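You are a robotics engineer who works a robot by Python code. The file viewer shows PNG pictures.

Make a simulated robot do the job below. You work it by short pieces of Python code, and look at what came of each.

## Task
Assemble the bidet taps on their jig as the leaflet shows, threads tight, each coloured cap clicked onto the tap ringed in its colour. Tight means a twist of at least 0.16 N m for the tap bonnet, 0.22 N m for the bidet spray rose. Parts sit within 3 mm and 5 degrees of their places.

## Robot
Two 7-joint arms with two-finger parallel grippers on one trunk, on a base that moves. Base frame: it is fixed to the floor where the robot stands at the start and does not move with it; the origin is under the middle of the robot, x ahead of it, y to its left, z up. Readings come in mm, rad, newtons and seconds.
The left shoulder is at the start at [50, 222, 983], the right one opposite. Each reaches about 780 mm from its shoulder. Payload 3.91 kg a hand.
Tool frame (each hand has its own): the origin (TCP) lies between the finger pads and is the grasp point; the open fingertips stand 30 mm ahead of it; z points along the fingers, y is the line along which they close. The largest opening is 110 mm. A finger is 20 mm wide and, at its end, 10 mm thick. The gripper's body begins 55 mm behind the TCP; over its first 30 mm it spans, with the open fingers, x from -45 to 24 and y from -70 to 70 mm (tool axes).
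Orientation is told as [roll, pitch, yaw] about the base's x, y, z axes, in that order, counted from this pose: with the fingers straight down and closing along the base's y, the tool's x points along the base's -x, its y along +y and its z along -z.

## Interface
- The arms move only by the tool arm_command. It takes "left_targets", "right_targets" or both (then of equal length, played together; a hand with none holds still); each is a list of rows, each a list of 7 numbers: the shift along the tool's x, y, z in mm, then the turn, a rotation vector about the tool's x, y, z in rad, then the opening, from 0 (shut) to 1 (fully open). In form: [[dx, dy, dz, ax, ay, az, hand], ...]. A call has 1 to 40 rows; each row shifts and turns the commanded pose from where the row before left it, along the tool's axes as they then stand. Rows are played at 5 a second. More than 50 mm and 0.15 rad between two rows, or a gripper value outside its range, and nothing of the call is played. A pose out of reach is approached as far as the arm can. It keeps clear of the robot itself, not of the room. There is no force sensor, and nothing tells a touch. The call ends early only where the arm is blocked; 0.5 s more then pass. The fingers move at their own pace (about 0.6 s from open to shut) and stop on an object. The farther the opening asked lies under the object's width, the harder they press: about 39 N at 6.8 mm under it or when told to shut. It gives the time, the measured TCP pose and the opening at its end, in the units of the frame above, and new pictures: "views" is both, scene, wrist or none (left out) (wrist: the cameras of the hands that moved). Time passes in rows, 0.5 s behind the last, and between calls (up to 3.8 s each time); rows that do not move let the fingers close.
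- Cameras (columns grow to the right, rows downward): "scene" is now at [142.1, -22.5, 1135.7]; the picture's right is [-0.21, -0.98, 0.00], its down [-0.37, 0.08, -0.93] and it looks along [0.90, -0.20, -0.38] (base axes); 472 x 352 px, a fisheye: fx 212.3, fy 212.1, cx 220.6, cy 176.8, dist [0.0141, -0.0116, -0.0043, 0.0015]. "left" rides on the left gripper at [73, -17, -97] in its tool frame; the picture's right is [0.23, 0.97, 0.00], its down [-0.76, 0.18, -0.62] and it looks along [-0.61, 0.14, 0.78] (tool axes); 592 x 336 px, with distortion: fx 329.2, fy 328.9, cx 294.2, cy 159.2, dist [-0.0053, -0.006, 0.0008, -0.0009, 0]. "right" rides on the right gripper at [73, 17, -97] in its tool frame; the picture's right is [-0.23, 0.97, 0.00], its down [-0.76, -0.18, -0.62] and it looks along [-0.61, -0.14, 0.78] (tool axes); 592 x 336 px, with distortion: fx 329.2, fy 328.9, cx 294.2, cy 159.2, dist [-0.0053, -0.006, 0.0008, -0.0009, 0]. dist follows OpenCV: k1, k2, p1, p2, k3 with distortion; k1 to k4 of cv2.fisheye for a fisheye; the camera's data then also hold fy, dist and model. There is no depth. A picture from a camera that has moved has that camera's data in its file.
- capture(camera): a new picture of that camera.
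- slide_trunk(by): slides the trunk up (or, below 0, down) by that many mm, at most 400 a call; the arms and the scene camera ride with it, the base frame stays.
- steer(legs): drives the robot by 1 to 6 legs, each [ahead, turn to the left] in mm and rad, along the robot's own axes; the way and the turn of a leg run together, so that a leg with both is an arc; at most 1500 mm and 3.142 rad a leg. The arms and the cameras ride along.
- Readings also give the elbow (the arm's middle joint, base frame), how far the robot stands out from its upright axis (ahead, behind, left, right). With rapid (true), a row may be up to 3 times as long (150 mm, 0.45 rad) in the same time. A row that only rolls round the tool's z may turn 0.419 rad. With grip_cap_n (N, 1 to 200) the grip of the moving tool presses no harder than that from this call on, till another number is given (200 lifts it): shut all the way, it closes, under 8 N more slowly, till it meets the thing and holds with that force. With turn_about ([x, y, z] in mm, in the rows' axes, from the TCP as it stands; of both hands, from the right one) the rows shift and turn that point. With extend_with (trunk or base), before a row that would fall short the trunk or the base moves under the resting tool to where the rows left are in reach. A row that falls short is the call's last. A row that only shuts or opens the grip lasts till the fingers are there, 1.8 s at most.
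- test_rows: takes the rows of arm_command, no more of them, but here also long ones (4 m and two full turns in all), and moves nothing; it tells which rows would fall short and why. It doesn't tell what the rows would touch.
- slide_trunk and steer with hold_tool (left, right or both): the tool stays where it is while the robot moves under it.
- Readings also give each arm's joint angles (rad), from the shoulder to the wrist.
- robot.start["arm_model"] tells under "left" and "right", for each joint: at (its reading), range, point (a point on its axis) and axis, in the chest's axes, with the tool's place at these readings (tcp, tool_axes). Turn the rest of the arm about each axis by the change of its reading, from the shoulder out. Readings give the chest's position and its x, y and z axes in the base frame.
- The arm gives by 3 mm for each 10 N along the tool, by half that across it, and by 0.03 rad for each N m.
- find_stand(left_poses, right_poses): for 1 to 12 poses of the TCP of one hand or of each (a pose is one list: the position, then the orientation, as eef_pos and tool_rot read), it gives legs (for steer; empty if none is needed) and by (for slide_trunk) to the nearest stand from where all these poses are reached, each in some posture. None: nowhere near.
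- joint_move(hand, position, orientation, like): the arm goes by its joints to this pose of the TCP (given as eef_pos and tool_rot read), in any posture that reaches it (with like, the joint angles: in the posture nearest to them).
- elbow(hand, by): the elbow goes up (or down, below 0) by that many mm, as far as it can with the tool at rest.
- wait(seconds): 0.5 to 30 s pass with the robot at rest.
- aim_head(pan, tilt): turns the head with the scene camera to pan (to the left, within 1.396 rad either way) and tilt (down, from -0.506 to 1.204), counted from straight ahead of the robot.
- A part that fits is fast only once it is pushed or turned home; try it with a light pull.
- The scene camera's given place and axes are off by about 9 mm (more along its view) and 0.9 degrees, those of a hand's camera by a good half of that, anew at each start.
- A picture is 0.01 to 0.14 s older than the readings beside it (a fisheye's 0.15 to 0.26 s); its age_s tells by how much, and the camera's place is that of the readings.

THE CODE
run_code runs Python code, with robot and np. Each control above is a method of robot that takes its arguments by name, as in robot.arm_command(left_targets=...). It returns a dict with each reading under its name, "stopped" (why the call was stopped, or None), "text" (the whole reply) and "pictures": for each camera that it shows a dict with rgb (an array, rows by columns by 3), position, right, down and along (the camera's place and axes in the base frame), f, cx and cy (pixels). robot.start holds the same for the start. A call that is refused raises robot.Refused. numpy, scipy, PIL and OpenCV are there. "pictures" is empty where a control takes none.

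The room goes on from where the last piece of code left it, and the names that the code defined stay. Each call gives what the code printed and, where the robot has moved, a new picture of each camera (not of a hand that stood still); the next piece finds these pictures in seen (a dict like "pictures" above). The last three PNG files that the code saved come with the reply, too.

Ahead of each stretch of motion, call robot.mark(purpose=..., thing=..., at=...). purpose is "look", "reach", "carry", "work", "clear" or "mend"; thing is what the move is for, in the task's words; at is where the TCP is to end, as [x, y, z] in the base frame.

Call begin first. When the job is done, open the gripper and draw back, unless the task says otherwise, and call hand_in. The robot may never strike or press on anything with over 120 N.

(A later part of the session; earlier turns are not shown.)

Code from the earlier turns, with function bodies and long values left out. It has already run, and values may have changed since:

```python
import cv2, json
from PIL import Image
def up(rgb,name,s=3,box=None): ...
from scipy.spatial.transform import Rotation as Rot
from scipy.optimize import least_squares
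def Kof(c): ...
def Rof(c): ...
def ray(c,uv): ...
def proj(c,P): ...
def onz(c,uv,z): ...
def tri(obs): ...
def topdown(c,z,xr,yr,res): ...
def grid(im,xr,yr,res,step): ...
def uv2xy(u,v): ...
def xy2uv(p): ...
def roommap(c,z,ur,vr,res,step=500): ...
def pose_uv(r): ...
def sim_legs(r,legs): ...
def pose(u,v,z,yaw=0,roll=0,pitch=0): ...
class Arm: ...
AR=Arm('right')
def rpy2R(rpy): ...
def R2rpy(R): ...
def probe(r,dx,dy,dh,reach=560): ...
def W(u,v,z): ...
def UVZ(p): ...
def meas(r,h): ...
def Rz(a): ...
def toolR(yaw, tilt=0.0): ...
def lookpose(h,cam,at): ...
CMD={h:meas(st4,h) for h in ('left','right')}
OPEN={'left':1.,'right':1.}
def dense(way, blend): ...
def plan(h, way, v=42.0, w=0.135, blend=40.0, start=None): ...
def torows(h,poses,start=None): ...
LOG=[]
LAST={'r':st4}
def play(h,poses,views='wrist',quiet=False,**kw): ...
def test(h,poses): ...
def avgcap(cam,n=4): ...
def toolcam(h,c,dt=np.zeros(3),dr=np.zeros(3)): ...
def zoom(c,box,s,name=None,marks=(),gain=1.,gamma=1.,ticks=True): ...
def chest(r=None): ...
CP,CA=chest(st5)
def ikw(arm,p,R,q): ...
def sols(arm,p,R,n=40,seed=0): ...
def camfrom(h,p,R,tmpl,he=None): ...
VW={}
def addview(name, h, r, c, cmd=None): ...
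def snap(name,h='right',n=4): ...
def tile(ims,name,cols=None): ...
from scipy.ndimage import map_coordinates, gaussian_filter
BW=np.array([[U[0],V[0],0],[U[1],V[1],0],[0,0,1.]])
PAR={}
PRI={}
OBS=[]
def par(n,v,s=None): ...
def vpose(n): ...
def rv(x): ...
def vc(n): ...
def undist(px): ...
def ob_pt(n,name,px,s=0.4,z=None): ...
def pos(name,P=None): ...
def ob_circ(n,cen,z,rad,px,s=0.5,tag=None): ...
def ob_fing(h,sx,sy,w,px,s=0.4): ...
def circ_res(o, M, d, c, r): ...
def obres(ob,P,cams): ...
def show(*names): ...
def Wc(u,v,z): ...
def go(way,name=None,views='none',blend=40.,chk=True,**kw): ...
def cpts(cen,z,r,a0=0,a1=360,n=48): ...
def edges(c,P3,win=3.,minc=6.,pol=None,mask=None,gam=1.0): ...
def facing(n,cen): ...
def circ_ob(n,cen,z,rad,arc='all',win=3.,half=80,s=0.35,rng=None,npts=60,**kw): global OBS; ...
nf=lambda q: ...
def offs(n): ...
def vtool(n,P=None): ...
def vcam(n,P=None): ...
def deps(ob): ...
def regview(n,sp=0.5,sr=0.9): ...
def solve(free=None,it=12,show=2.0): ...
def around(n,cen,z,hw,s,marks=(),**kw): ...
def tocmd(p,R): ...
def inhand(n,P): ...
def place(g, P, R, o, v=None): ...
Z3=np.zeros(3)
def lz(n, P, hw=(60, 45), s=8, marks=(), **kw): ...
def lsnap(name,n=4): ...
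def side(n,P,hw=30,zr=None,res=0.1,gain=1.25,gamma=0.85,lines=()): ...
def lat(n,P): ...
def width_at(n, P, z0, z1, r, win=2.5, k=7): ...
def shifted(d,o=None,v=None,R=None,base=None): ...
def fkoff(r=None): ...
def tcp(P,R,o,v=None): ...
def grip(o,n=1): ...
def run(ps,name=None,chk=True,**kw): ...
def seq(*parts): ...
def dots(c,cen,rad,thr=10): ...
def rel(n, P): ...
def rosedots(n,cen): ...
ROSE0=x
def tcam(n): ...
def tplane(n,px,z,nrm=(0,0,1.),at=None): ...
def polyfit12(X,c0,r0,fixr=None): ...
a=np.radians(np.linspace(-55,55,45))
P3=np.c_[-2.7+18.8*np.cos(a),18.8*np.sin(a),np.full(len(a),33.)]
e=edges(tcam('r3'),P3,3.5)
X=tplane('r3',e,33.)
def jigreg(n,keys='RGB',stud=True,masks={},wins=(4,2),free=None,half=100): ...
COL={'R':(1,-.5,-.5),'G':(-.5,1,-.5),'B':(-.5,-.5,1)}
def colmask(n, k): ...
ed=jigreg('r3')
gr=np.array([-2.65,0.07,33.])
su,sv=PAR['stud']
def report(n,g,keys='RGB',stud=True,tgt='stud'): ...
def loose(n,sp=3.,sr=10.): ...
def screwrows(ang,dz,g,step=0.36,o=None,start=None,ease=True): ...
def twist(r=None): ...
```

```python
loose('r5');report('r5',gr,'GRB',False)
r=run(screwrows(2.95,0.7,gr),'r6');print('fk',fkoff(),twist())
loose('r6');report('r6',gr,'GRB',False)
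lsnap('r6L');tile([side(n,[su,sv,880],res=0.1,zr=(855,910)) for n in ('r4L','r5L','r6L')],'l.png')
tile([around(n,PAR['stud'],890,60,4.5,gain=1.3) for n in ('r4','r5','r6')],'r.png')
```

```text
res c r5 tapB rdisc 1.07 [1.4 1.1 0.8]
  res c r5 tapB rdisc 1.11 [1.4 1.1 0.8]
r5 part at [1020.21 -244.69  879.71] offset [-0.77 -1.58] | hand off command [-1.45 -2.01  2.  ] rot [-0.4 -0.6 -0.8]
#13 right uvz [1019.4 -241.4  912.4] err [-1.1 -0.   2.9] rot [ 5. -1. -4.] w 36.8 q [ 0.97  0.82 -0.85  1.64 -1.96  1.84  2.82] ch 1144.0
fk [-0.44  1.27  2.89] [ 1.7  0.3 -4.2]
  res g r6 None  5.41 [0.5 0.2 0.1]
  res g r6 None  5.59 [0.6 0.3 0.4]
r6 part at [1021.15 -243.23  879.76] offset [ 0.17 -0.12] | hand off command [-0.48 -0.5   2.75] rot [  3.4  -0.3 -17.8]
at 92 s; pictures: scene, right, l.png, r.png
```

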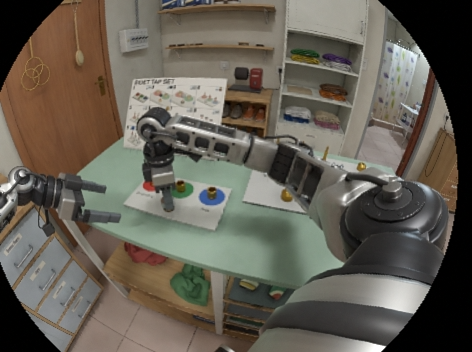

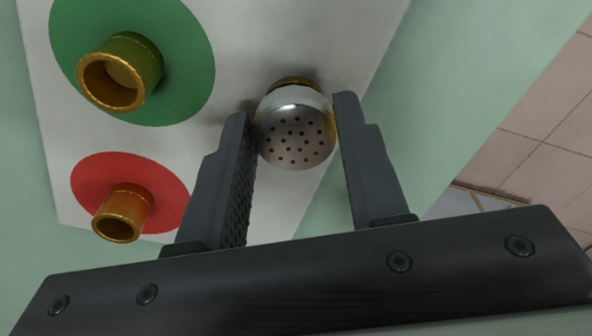

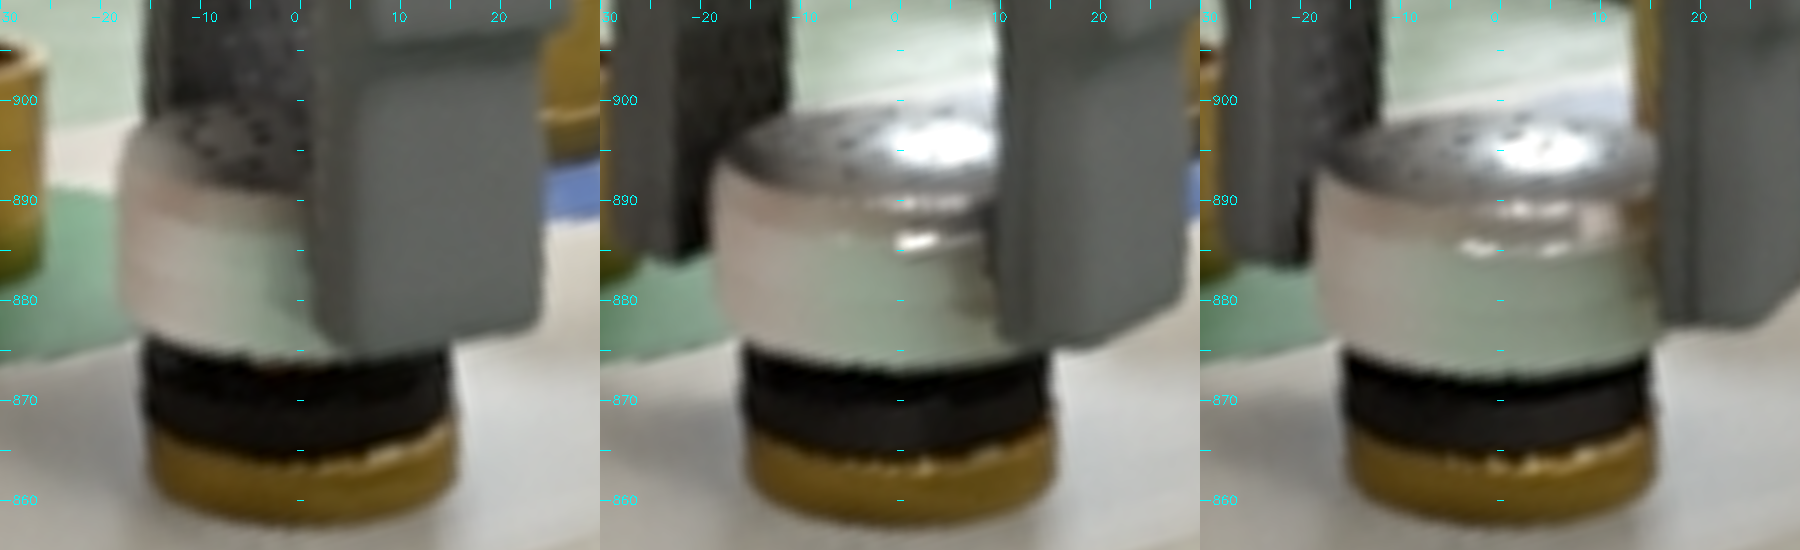

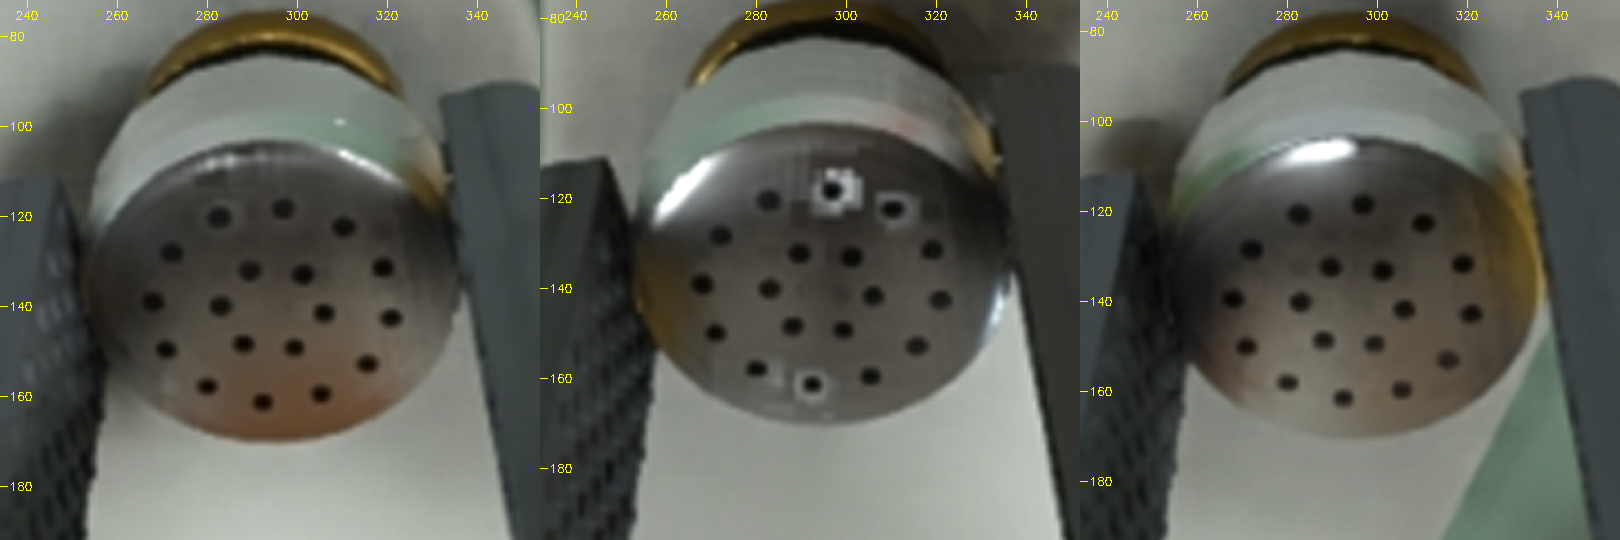

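```python
def flow(a,b,box):
    x0,y0,x1,y1=box;A=np.asarray(VW[a]['c']['rgb'],np.float32)[y0:y1,x0:x1].mean(2);B=np.asarray(VW[b]['c']['rgb'],np.float32)[y0:y1,x0:x1].mean(2)
    M=np.eye(2,3,dtype=np.float32)
    try: cc,M=cv2.findTransformECC(A,B,M,cv2.MOTION_TRANSLATION,(3,60,1e-5),None,3)
    except cv2.error: return None
    return M[:,2].round(2)
BOX=dict(red=(365,52,412,102),text=(335,30,430,48),jigcorner=(425,60,460,92),jigL=(100,0,135,22),leaflet=(330,100,410,150),shelf=(255,130,315,190),leaf2=(450,115,530,175))
for n in ('w4L','w5L','r1L','r3L','r4L','r5L','r6L'): print(n,{k:flow('L5',n,b) for k,b in BOX.items()})
tile([zoom(VW[n]['c'],(90,0,470,130),4.3,gain=1.2) for n in ('r1L','r6L')],'l.png',1)
```

```text
w4L {'red': array([-0.74, -0.19], dtype=float32), 'text': array([-0.5 , -0.01], dtype=float32), 'jigcorner': array([-0.6 , -0.55], dtype=float32), 'jigL': array([ 0.56, -1.35], dtype=float32), 'leaflet': array([-0.23, -0.02], dtype=float32), 'shelf': array([-0.54, -0.18], dtype=float32), 'leaf2': array([-0.49, -0.19], dtype=float32)}
w5L {'red': array([-0.67, -0.31], dtype=float32), 'text': array([ 0.01, -0.12], dtype=float32), 'jigcorner': array([-0.57, -0.6 ], dtype=float32), 'jigL': array([ 0.68, -1.47], dtype=float32), 'leaflet': array([-0.21, -0.15], dtype=float32), 'shelf': array([ 0.93, -0.02], dtype=float32), 'leaf2': array([-0.5 , -0.34], dtype=float32)}
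r1L {'red': array([-0.65, -0.11], dtype=float32), 'text': array([-0.71,  0.  ], dtype=float32), 'jigcorner': array([-0.7 , -0.45], dtype=float32), 'jigL': array([-0.17, -0.31], dtype=float32), 'leaflet': array([-0.49, -0.15], dtype=float32), 'shelf': array([-0.28, -0.14], dtype=float32), 'leaf2': array([-0.57, -0.24], dtype=float32)}
r3L {'red': array([-0.87, -0.24], dtype=float32), 'text': array([-0.77, -0.02], dtype=float32), 'jigcorner': array([-0.66, -0.24], dtype=float32), 'jigL': array([ 0.42, -1.39], dtype=float32), 'leaflet': array([-0.4 ,  0.02], dtype=float32), 'shelf': array([4.38, 0.55], dtype=float32), 'leaf2': array([-0.56, -0.18], dtype=float32)}
r4L {'red': array([-0.67, -0.56], dtype=float32), 'text': array([-0.5 , -0.55], dtype=float32), 'jigcorner': array([-0.56, -0.54], dtype=float32), 'jigL': array([ 1.11, -1.51], dtype=float32), 'leaflet': array([-0.14, -0.2 ], dtype=float32), 'shelf': array([3.46, 0.23], dtype=float32), 'leaf2': array([-0.55, -0.46], dtype=float32)}
r5L {'red': array([-0.43, -0.58], dtype=float32), 'text': None, 'jigcorner': array([-0.45, -0.85], dtype=float32), 'jigL': array([ 1.39, -1.64], dtype=float32), 'leaflet': array([-0.07, -0.27], dtype=float32), 'shelf': None, 'leaf2': array([-0.49, -0.55], dtype=float32)}
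r6L {'red': array([-0.65, -0.5 ], dtype=float32), 'text': array([-0.06, -0.26], dtype=float32), 'jigcorner': array([-0.6, -0.5], dtype=float32), 'jigL': array([ 1.48, -1.62], dtype=float32), 'leaflet': array([-0.17, -0.21], dtype=float32), 'shelf': None, 'leaf2': array([-0.57, -0.48], dtype=float32)}
at 92 s; pictures: l.png
```

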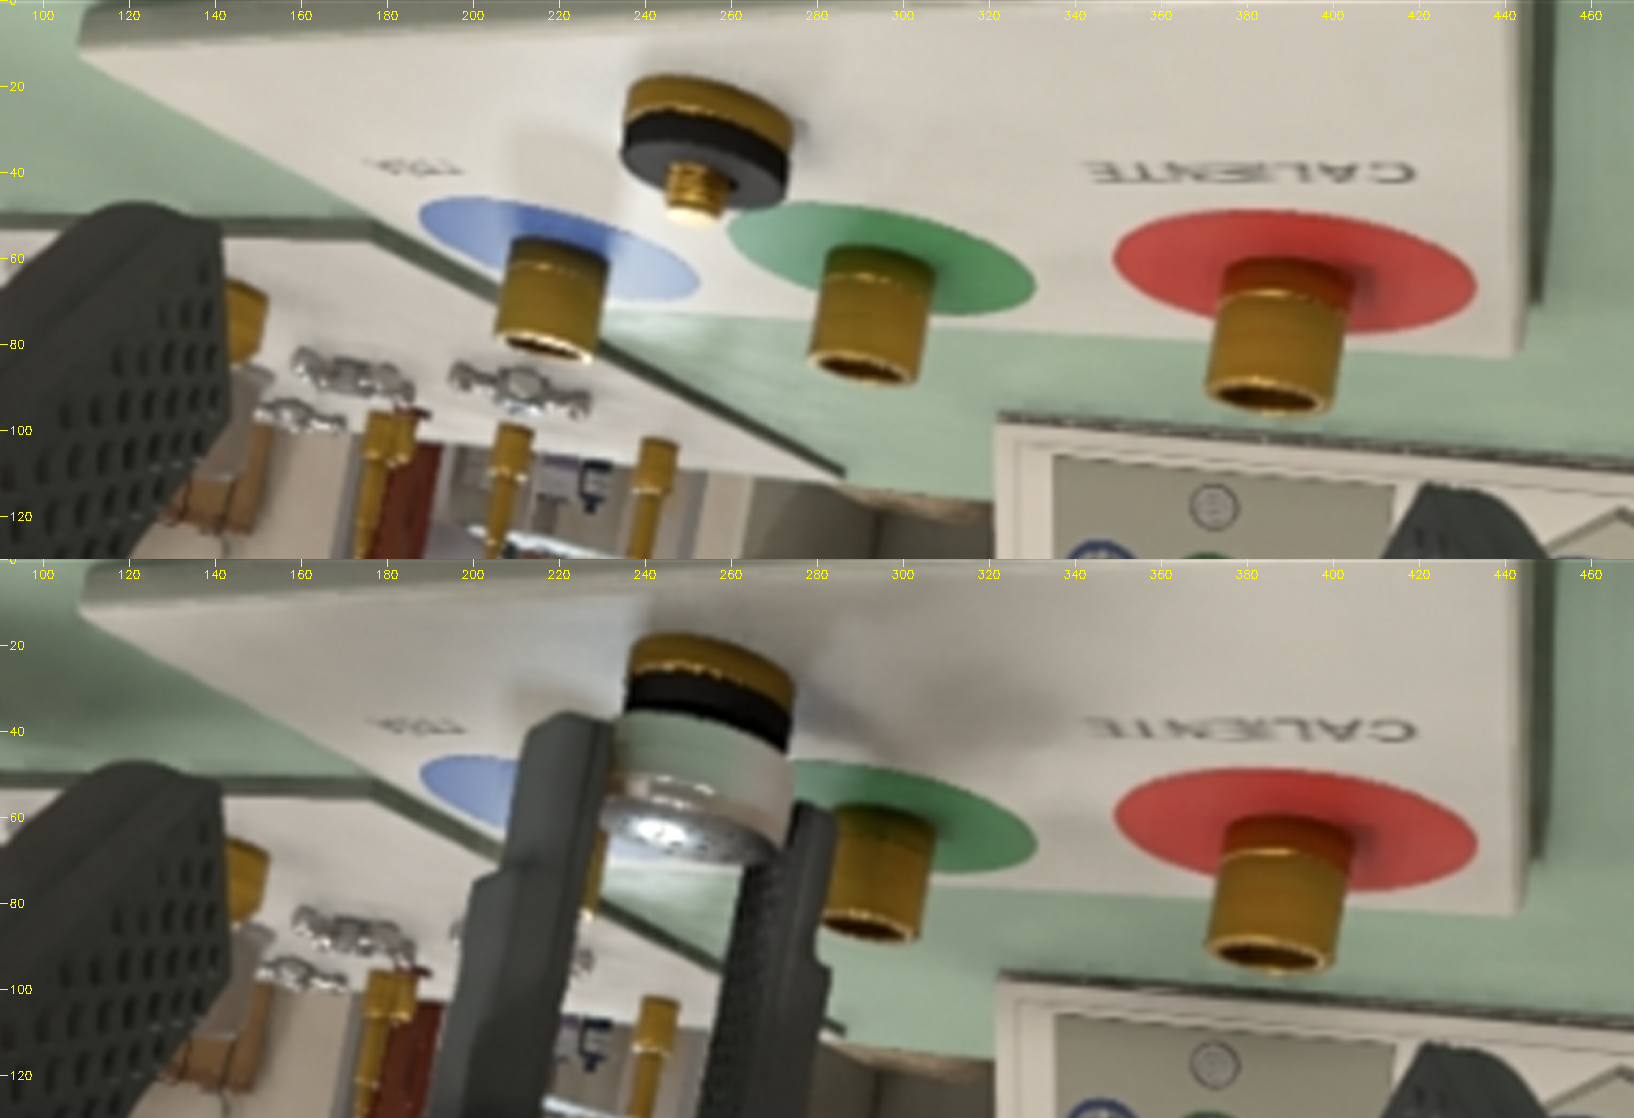

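```python
def rewind(ang,dest,o,step=0.41,start=None):
    # roll back while the TCP goes to dest (commanded frame)
    p,R=(start or CMD['right'])[:2];N=int(np.ceil(abs(ang)/step+0.5));wts=np.ones(N);wts[0]=wts[-1]=0.75;s=np.cumsum(wts)/wts.sum()
    return [(p+(dest-p)*f,R@Rz(ang*f),o) for f in s]
p,R=CMD['right'];AX=p+R@gr-R[:,2]*gr[2]      # commanded TCP on the stud's axis
AX=AX+BW@np.array([0.3,0.3,2.5])
robot.mark(purpose='work',thing='bidet spray rose',at=W(su,sv,909).tolist())
ps=[(p,R,0.46)]+rewind(-5.236,AX,0.46);ps+=[(ps[-1][0],ps[-1][1],0.0)]
r=run(ps,'r7');print('fk',fkoff(),twist());loose('r7');report('r7',np.array([0,0,33.]),'GRB',False);print(rosedots('r7',(294,137))[:3])
r=run(screwrows(5.236,2.8,Z3,0.4),'r8');print('fk',fkoff(),twist());loose('r8');report('r8',np.array([0,0,33.]),'GR',False);print(rosedots('r8',(294,137))[:3])
lsnap('r8L');tile([side(n,[su,sv,880],res=0.1,zr=(855,910)) for n in ('r6L','r8L')],'l.png')
tile([around(n,PAR['stud'],890,60,4.5,gain=1.3) for n in ('r7','r8')],'r.png')
```

```text
#14 right uvz [1020.  -242.5  911.4] err [-2.2  0.9 -0.6] rot [ 2. -3. -5.] w 36.8 q [ 1.23  0.91 -1.23  1.64 -1.78  1.65 -2.35] ch 1143.9
fk [-0.05  0.2   0.35] [-0.9 -5.1 -5.4]
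r7 part at [1021.34 -242.79  879.31] offset [0.36 0.32] | hand off command [-0.56 -0.37 -0.2 ] rot [ 1.8 -1.9 -2.5]
(array([0.023, 0.071]), np.float64(11.37734058832664), np.float64(-0.21820061586824183))
#15 right uvz [1021.9 -242.9  909.5] err [-0.3  0.5  0.3] rot [ 5. -1. -0.] w 36.6 q [ 0.96  0.8  -0.83  1.63 -1.98  1.84  2.82] ch 1144.0
fk [-0.84  0.36  1.67] [ 4.2 -1.2  0.9]
  res g r8 None  2.64 [-1.  -0.1  0.4]
  res g r8 None  2.41 [-1.  -0.2  0.4]
r8 part at [1020.86 -243.44  876.87] offset [-0.11 -0.33] | hand off command [-1.02 -0.99  0.16] rot [ 3.6 -0.2 -4.3]
(array([0.072, 0.018]), np.float64(11.423468937995096), np.float64(-0.219772326690396))
at 101 s; pictures: scene, l.png, r.png
```

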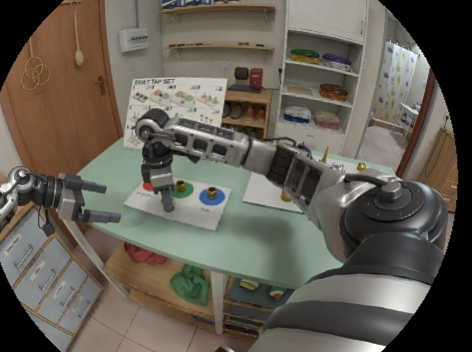

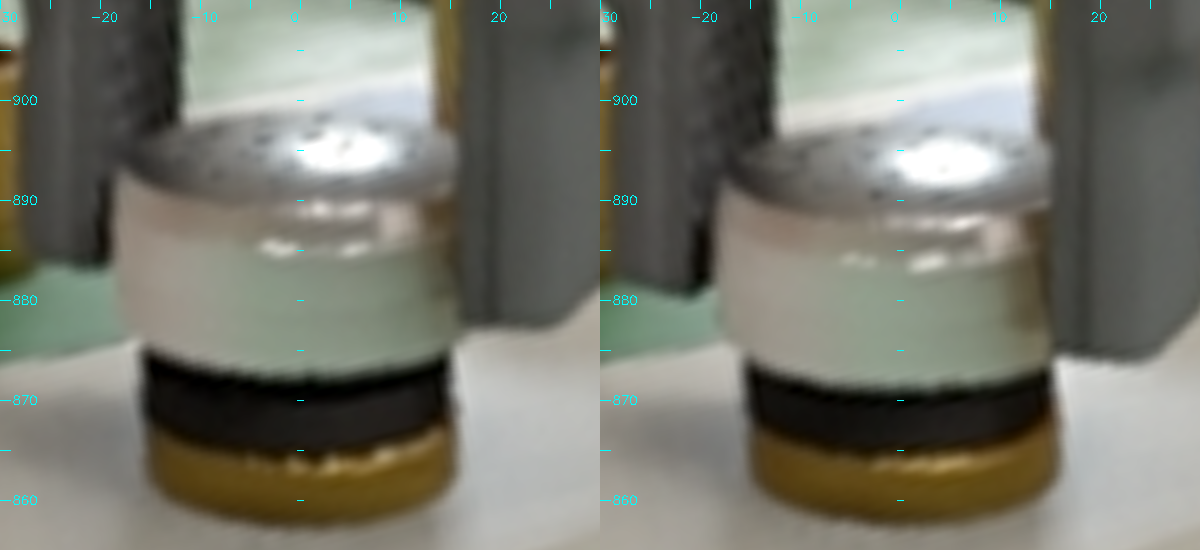

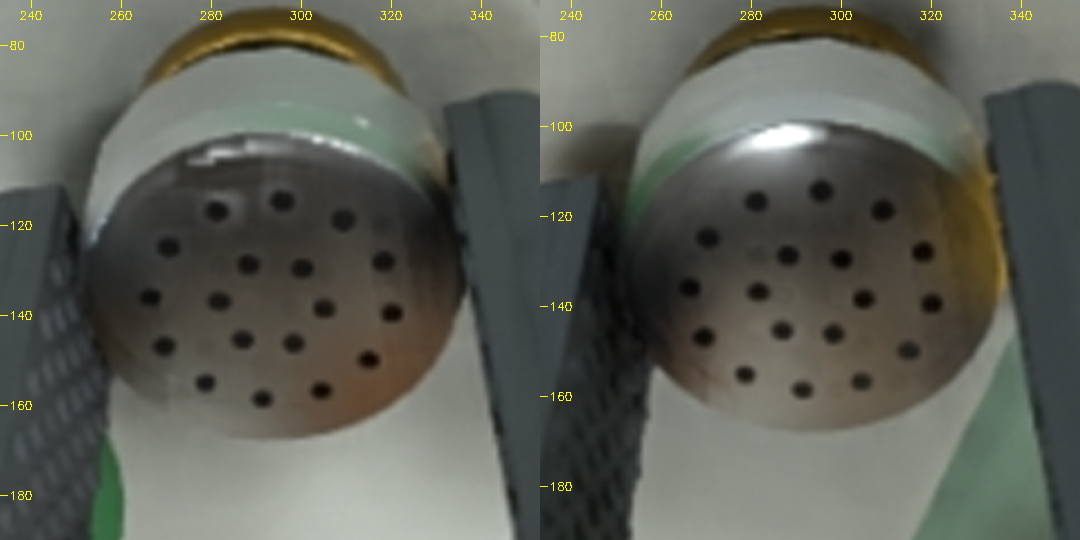

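```python
def regrip(ang=-5.236,up_=1.0,o=0.46,d=(0,0)):
    p,R=CMD['right'];ps=[(p,R,o)]+rewind(ang,p+BW@np.array([d[0],d[1],up_]),o);return ps+[(ps[-1][0],ps[-1][1],0.0)]
robot.mark(purpose='work',thing='bidet spray rose',at=W(su,sv,908).tolist())
ps=regrip(d=(0.2,0.3));ps+=screwrows(5.236,2.0,Z3,0.4,start=ps[-1])
r=run(ps,'r9',grip_cap_n=12);print('fk',fkoff(),twist());loose('r9');report('r9',np.array([0,0,33.]),'GR',False);print(rosedots('r9',(294,137))[:3])
lsnap('r9L');tile([side(n,[su,sv,880],res=0.1,zr=(855,910)) for n in ('r8L','r9L')],'l.png')
tile([around(n,PAR['stud'],890,60,4.5,gain=1.3) for n in ('r8','r9')],'r.png')
```

```text
#16 right uvz [1021.5 -243.4  908.8] err [-0.8 -0.4  0.6] rot [1. 4. 1.] w 36.9 q [ 0.98  0.81 -0.86  1.63 -1.96  1.83  2.83] ch 1142.1
fk [-1.54  0.4   0.07] [-0.4  3.6  2.6]
r9 part at [1020.88 -243.26  875.54] offset [-0.1  -0.15] | hand off command [-1.23 -1.28 -0.16] rot [ 0.   3.8 -0.4]
(array([-0.072,  0.048]), np.float64(11.41322490044337), np.float64(-0.23237944092726437))
at 109 s; pictures: scene, l.png, r.png
```

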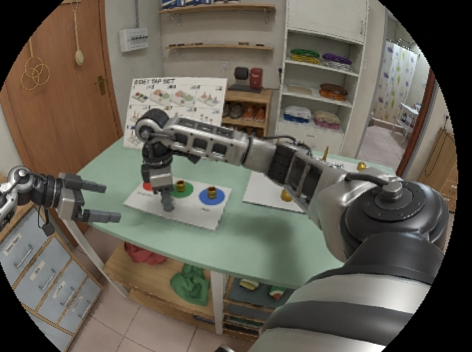

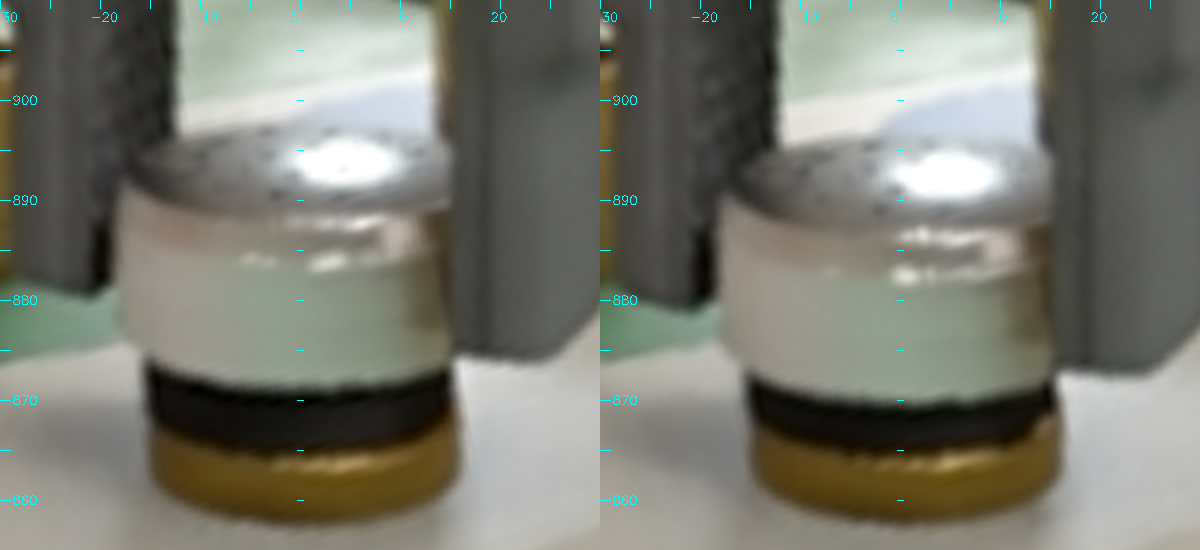

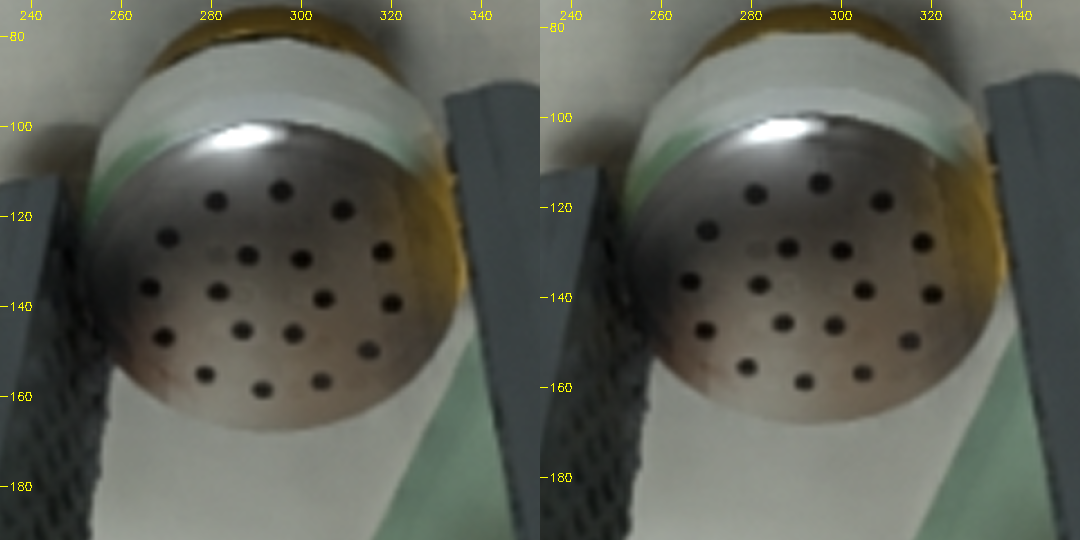

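```python
robot.mark(purpose='work',thing='bidet spray rose',at=W(su,sv,907).tolist())
ps=regrip(up_=0.3,d=(0.1,0.1));ps+=screwrows(5.236,1.7,Z3,0.4,start=ps[-1])
r=run(ps,'r10');print('fk',fkoff(),twist());loose('r10',sr=30);report('r10',np.array([0,0,33.]),'GR',False);print(rosedots('r10',(294,137))[:3])
lsnap('r10L');tile([side(n,[su,sv,880],res=0.1,zr=(855,910)) for n in ('r9L','r10L')],'l.png')
tile([around(n,PAR['stud'],890,60,4.5,gain=1.3) for n in ('r9','r10')],'r.png')
print({k:flow('r6L','r10L',BOX[k]) for k in ('red','jigcorner','leaf2')})
```

```text
#17 right uvz [1021.8 -242.5  908.1] err [-0.7  0.4  1.3] rot [-0. -0. -2.] w 36.9 q [ 0.96  0.81 -0.84  1.63 -1.97  1.84  2.82] ch 1142.1
fk [-1.93  1.24  0.16] [-0.9 -0.1 -2.1]
  res g r10 None  2.55 [-1.5  0.4 -0. ]
  res g r10 None  2.71 [-1.2  0.8  0.5]
r10 part at [1020.39 -242.11  875.59] offset [-0.59  1.  ] | hand off command [-1.9  -0.15  1.28] rot [-0.9  0.6 -7.1]
(array([-0.903,  0.091]), np.float64(11.379715078878059), np.float64(0.1941648010329423))
{'red': array([0.02, 0.15], dtype=float32), 'jigcorner': array([0.05, 0.13], dtype=float32), 'leaf2': array([0.12, 0.22], dtype=float32)}
at 118 s; pictures: scene, l.png, r.png
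```

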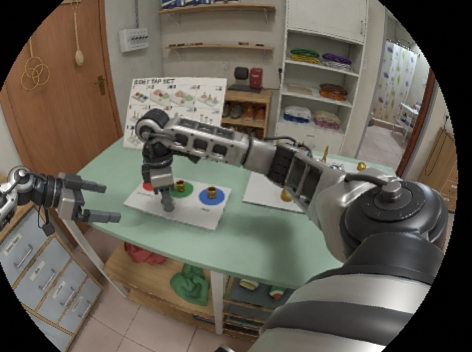

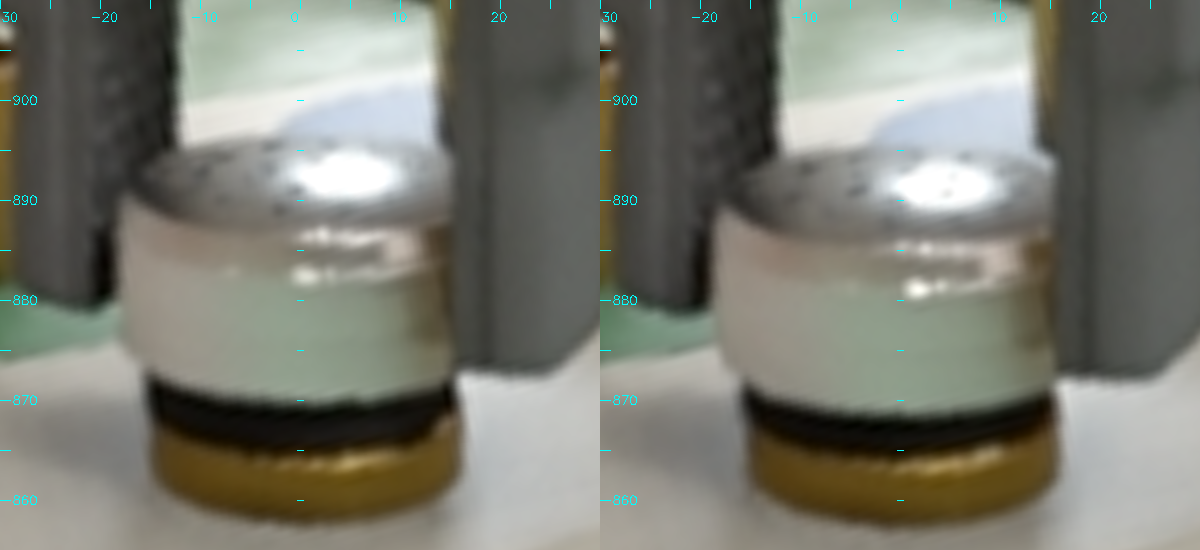

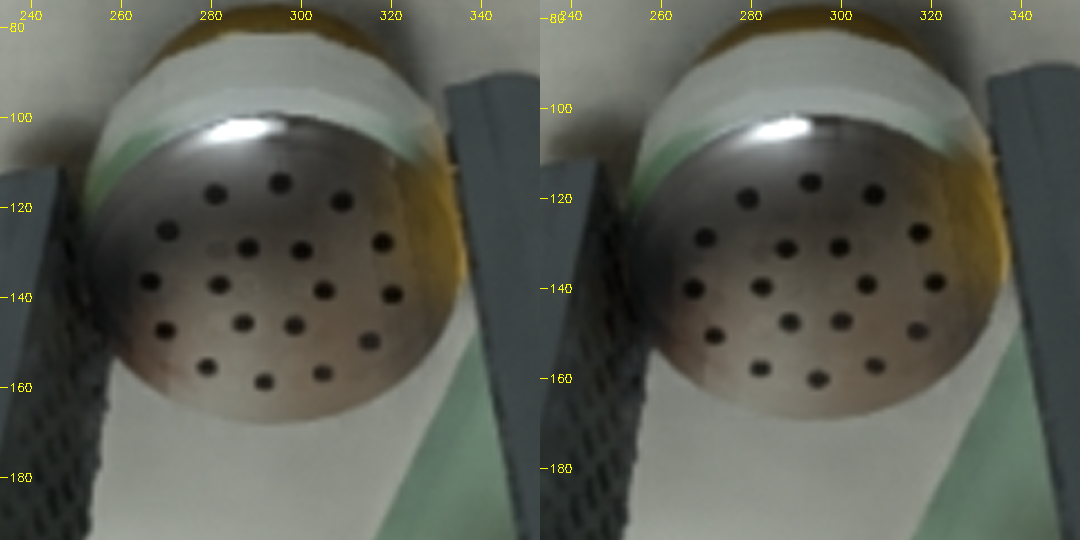

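```python
robot.mark(purpose='work',thing='bidet spray rose',at=W(su,sv,908).tolist())
r=run(regrip(-0.8,up_=0.5),'r11',grip_cap_n=22);print('fk',fkoff(),twist());loose('r11',sr=30);report('r11',np.array([0,0,33.]),'GRB',False);print(rosedots('r11',(294,137))[:3])
r=run(screwrows(0.6,0.2,Z3,0.12),'r12');print('fk',fkoff(),twist());loose('r12',sr=30);report('r12',np.array([0,0,33.]),'GR',False);print(rosedots('r12',(294,137))[:3])
lsnap('r12L');tile([side(n,[su,sv,880],res=0.1,zr=(855,910)) for n in ('r10L','r12L')],'l.png')
tile([around(n,PAR['stud'],890,60,4.5,gain=1.3) for n in ('r11','r12')],'r.png')
print({k:flow('r6L','r12L',BOX[k]) for k in ('red','jigcorner','leaf2')})
```

```text
#18 right uvz [1021.4 -243.6  908.5] err [-1.1 -0.6  1.2] rot [4. 1. 1.] w 37.0 q [ 1.02  0.83 -0.92  1.63 -1.93  1.79  2.04] ch 1142.1
fk [-1.52 -0.59  0.75] [ 4.1 -1.3  1.9]
r11 part at [1021.11 -242.97  875.21] offset [0.13 0.14] | hand off command [-1.12 -0.89  0.4 ] rot [3.  0.6 2.7]
(array([0.585, 0.056]), np.float64(11.448669173664568), np.float64(-0.06387671922234255))
#19 right uvz [1021.6 -242.1  907.9] err [-0.8  0.8  0.8] rot [ 8. -2. -1.] w 37.2 q [ 0.98  0.82 -0.87  1.64 -1.96  1.82  2.63] ch 1142.2
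fk [-1.62  0.38  0.43] [ 6.6 -2.  -2.4]
r12 part at [1020.55 -242.55  875.32] offset [-0.42  0.56] | hand off command [-1.58 -0.39  0.71] rot [ 6.7 -1.3  0.4]
(array([-0.211,  0.032]), np.float64(11.389830761069426), np.float64(-0.13561749556664374))
{'red': array([-0.06,  0.22], dtype=float32), 'jigcorner': array([-0.04,  0.16], dtype=float32), 'leaf2': array([0.11, 0.25], dtype=float32)}
at 122 s; pictures: scene, right, l.png, r.png
```

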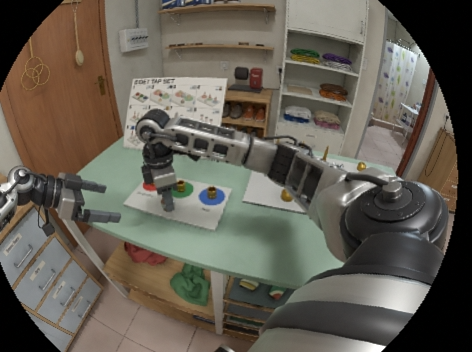

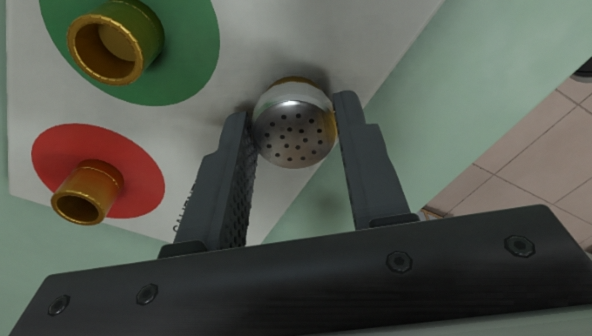

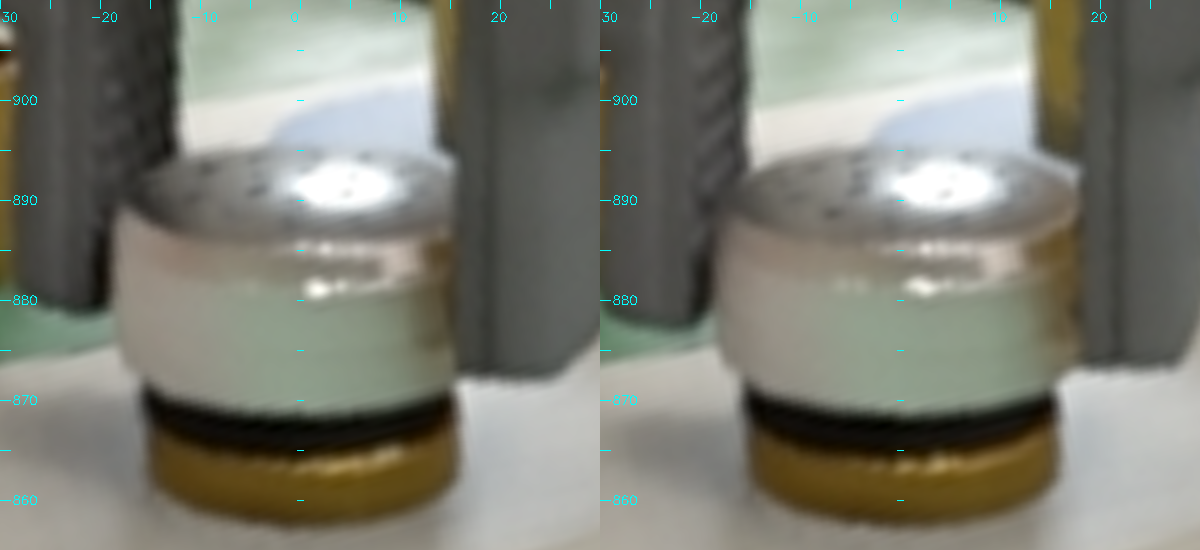

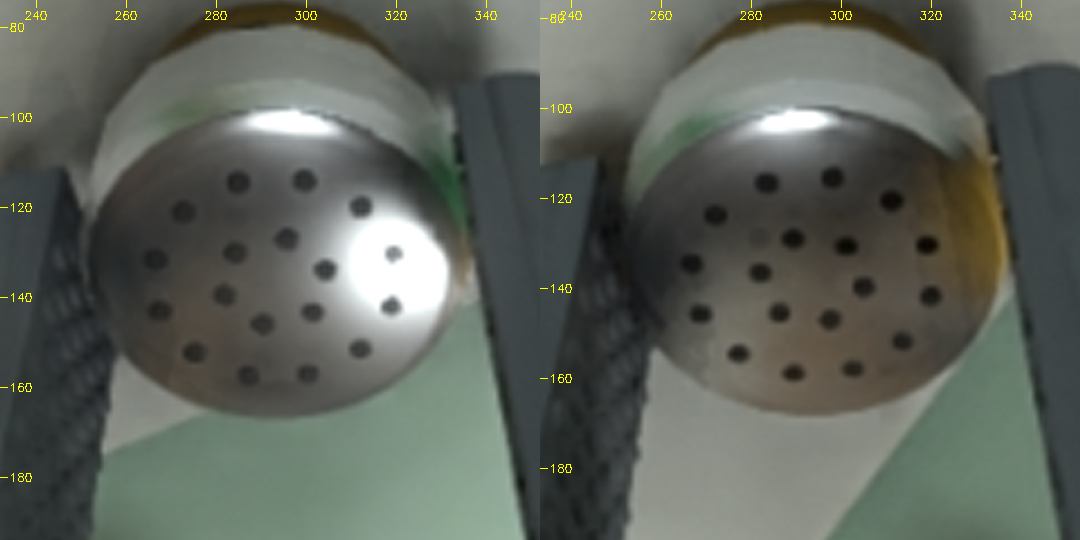

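```python
robot.mark(purpose='work',thing='bidet spray rose',at=W(su,sv,908).tolist())
p,R=CMD['right']
r=run([(p,R,0.0),(p,R@Rz(0.015),0.0),(p,R@Rz(0.03),0.0)],'r13',grip_cap_n=39);print('fk',fkoff(),twist(),r['right_joint angles'],LOG[-2]['q']);loose('r13',sr=50);report('r13',np.array([0,0,33.]),'GR',False);print(rosedots('r13',(294,137))[:3])
```

```text
#20 right uvz [1021.7 -242.2  907.9] err [-0.8  0.7  0.8] rot [  5.   3. -11.] w 36.8 q [ 0.98  0.81 -0.87  1.63 -1.97  1.83  2.65] ch 1142.1
fk [-1.61  0.11  0.72] [  4.6   2.7 -11.5] [0.979, 0.813, -0.866, 1.632, -1.967, 1.827, 2.648] [0.977, 0.817, -0.866, 1.635, -1.965, 1.82, 2.627]
  res g r13 None  3.59 [-0.8  0.3  0.4]
  res g r13 None  3.52 [-1.   0.1  0.3]
r13 part at [1020.54 -242.46  875.22] offset [-0.43  0.65] | hand off command [-1.56 -0.49  0.61] rot [  3.8   3.6 -18.7]
(array([-0.281,  0.06 ]), np.float64(11.40567302730526), np.float64(-0.14689967558042943))
at 123 s; pictures: scene
```

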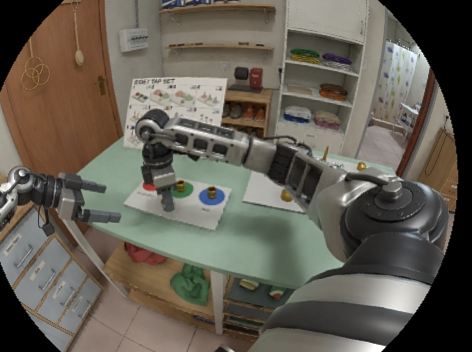

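```python
OBS[:]=[o for o in OBS if not(o['k']=='c' and o['v']=='r4' and o['cen']=='stud')]
par('zrim',888.8);par('rbo',12.7);par('rbi',10.2)
ED={}
for win in (3,2):
    for n,k in (('r3','G'),('r4','G'),('r5','G'),('r7','G'),('r9','G'),('r11','G'),('r12','G'),('r12','R'),('r9','R'),('R5','G'),('R5','R')):
        ED[n,k]=[circ_ob(n,'tap'+k,'zrim','rbo','far',win,half=70),circ_ob(n,'tap'+k,'zrim','rbi','all',win*0.7,s=0.5)]
    solve(show=3)
show('he_right','E','zjig','zrim','rbo','rbi','rdisc','tapR','tapG','tapB','stud','zmat','jum3','zjt')
ims=[]
for n in ('r9','r12'):
    c=vc(n);ims.append(around(n,PAR['tapG'],882,50,8,ED[n,'G']+[(proj(c,cpts(PAR['tapG'],z,PAR['rbi'][0],n=30)),col) for z,col in ((872,(0,255,255)),)],gain=1.6,gamma=0.7))
tile(ims,'a.png')
tile([around('r1',PAR['jum3'],868,40,8,gain=1.4),around('r2',PAR['jum3'],868,45,8,gain=1.4)],'b.png')
```

```text
res g r6 None  3.61 [ 0.8 -0.3  0. ]
  res c r12 tapG rbo 5.07 [-0.3  0.3 -0.2]
  res c R5 tapG rbo 2.7 [1.7 1.7 1.6]
  res c R5 tapR rbo 2.34 [1.6 1.6 1.6]
  res c R5 tapG rbo 2.37 [1.6 1.6 1.5]
  res c R5 tapR rbo 2.2 [1.5 1.4 1.5]
he_right [ 5.27  1.   -2.05 -2.07  4.24 -3.62] +- [0.25 0.17 0.42 0.99 0.96 0.76]
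E [-0.42  0.7   0.31 -0.92  1.31  2.36] +- [0.34 0.33 0.34 0.54 0.59 0.55]
zjig [864.16] +- [0.53]
zrim [889.75] +- [0.52]
rbo [13.08] +- [0.05]
rbi [10.28] +- [0.04]
rdisc [36.77] +- [0.06]
tapR [ 943.09 -337.2 ] +- [0.34 0.4 ]
tapG [ 943.52 -242.62] +- [0.31 0.32]
tapB [ 943.65 -147.98] +- [0.31 0.3 ]
stud [1021.05 -242.94] +- [0.3  0.33]
zmat [858.39] +- [0.71]
jum3 [868.52 221.68] +- [0.54 0.44]
zjt [883.28] +- [1.05]
at 123 s; pictures: a.png, b.png
```

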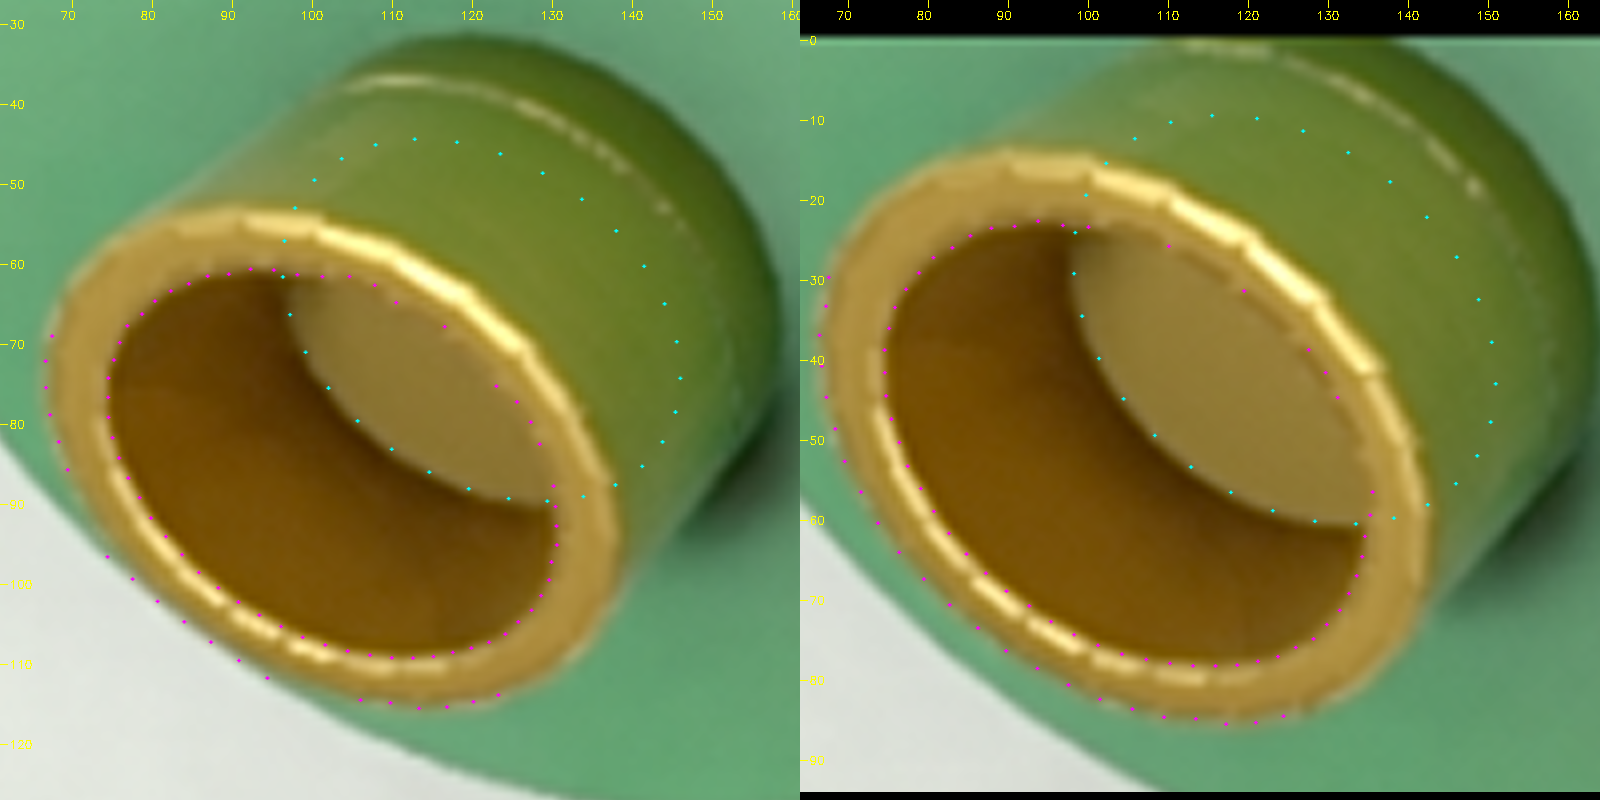

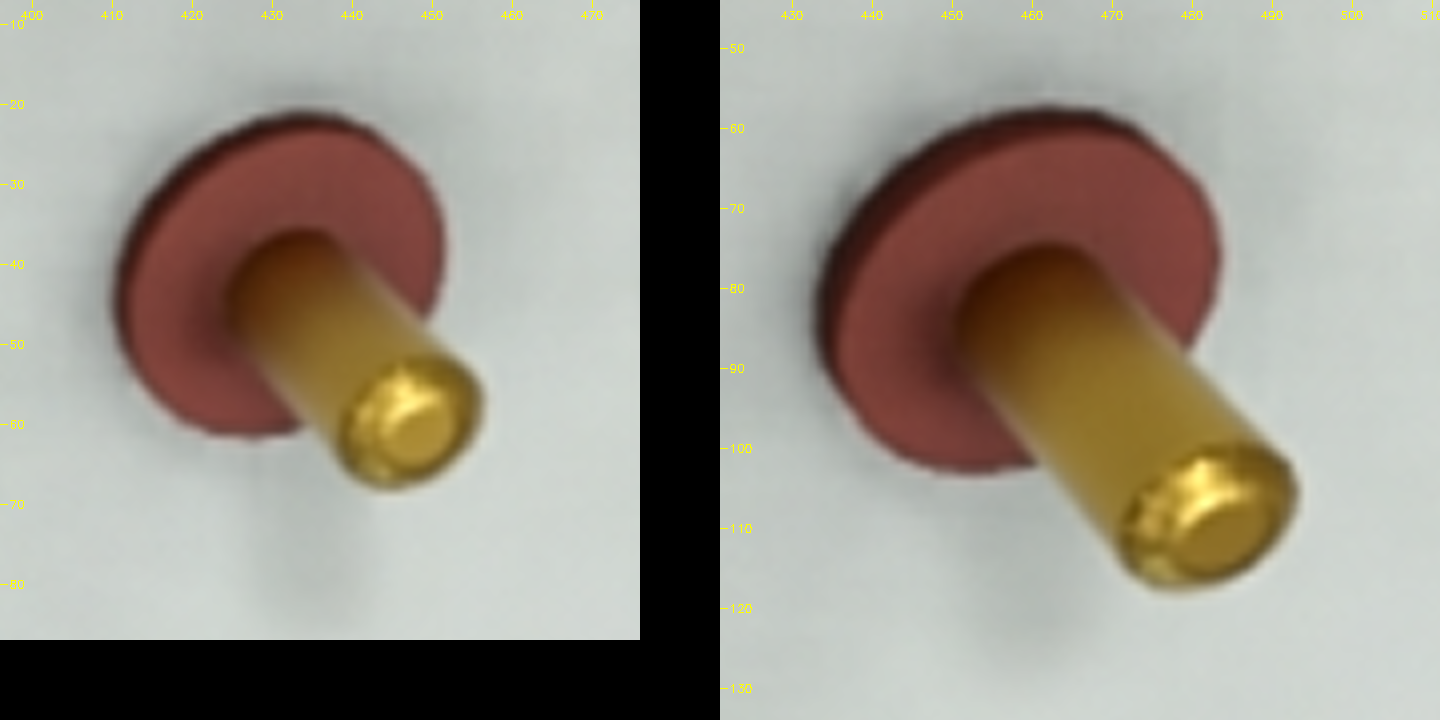

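```python
OBS[:]=[o for o in OBS if not(o['k']=='c' and o['rad']=='rbo') and not(o['k']=='pt' and o['name'] in('jum3','jum3t') and o['v'] in('r1','r2'))]
ob_pt('r1','jum3t',(448.3,60.2),.4);ob_pt('r2','jum3t',(483.8,110.5),.4);par('rj',9.4)
OBS.append(dict(k='g',f=lambda P:P['jum3']-P['jum3t'],deps=['jum3','jum3t'],s=0.05))
for win in (3,2):
    for n in ('r1','r2'): circ_ob(n,'jum3','zmat','rj','near',win,half=75);circ_ob(n,'jum3','zjd','rj','far',win,rng=(100,150));circ_ob(n,'jum3','zjd','rj','far',win,rng=(210,260))
    solve(show=3)
show('he_right','jum3','rj','zmat','zjd','zjt','zjig','zrim')
def getyaw(R,near):
    x=BW.T@R[:,1];a=np.arctan2(x[0],-x[1]);return near+(a-near+np.pi)%(2*np.pi)-np.pi
ST={'yaw':getyaw(CMD['right'][1],-4.1),'tilt':0.};print(ST, getyaw(toolR(0.7,0.3),0))
def way(pts,g=Z3):
    # pts: (P of the tool point g in uvz, or ('d',shift); yaw; tilt; opening[; speed]); None keeps a value
    out=[];p0,R0=CMD['right'];y0,t0,o0=ST['yaw'],ST['tilt'],OPEN['right']
    for x in pts:
        y=y0 if x[1] is None else x[1];t=t0 if x[2] is None else x[2];o=o0 if x[3] is None else x[3]
        if isinstance(x[0],tuple) and x[0][0]=='d': p,R=p0+BW@np.array(x[0][1],float),R0
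        else: p,R=place(g,x[0],toolR(y,t),o)[:2]
        k=int(abs(y-y0)//2.6)+1
        for i in range(1,k+1):
            f=i/k;Q=R if i==k else tocmd(p,toolR(y0+(y-y0)*f,t0+(t-t0)*f))[1];out.append((p0+(p-p0)*f,Q,o0+(o-o0)*f)+tuple(x[4:]))
        p0,R0,y0,t0,o0=p,R,y,t,o
    ST['next']=(y0,t0);return out
def move(pts,name=None,g=Z3,pre=(),post=(),blend=40.,v=42.,w=0.135,**kw):
    o=OPEN['right']
    if pre: OPEN['right']=pre[-1]
    wy=way(pts,g);OPEN['right']=o
    ps=seq(*pre,dict(way=wy,blend=blend,v=v,w=w),*post);r=run(ps,name,**kw)
    if r is not None: ST['yaw'],ST['tilt']=ST['next'];print('   rows',len(ps),'fk',fkoff())
    return r
def letgo(o,thing,at=None,**kw):
    robot.mark(purpose='clear',thing=thing,at=(CMD['right'][0]+np.array([0,0,50.]) if at is None else at).tolist())
    return play('right',grip(o),views='none',quiet=True,**kw)
def mk(purpose,thing,P): robot.mark(purpose=purpose,thing=thing,at=W(*P).tolist())
J=PAR['jum3'];letgo(0.48,'bidet spray rose')
mk('reach','first jumper',[*J,905])
r=move([(('d',[0,0,70]),None,None,None),([*J,985],-3.0,0,0.25),([*J,928],None,None,None,25)],'j1')
lsnap('j1L');Image.fromarray(side('j1L',[su,sv,880],res=0.08,zr=(855,905))).save('l.png')
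c=vc('j1');zoom(c,(190,30,400,180),6,'r.png',gain=1.3,marks=[proj(c,cpts(J,PAR['zjd'][0],PAR['rj'][0]))]);
```

```text
res c r5 tapB rdisc 0.9 [1.4 1.1 0.9]
  res c r5 tapB rdisc 0.9 [1.4 1.1 0.9]
he_right [ 5.3   1.09 -2.08 -2.3   3.83 -3.78] +- [0.25 0.17 0.42 1.04 0.97 0.75]
jum3 [868.5 221.8] +- [0.47 0.37]
rj [9.6] +- [0.07]
zmat [857.91] +- [0.65]
zjd [861.85] +- [0.67]
zjt [884.29] +- [0.64]
zjig [864.02] +- [0.53]
zrim [889.62] +- [0.52]
{'yaw': np.float64(-4.033273358904783), 'tilt': 0.0} 0.6999999999999997
#22 right uvz [869.6 222.3 929.8] err [-0.2  1.   1.7] rot [2. 1. 4.] w 27.9 q [ 1.23  2.28 -1.57  1.81 -1.41  1.27  0.51] ch 1144.1
   rows 17 fk [0.45 0.92 2.4 ]
at 127 s; pictures: scene, right, l.png, r.png
```

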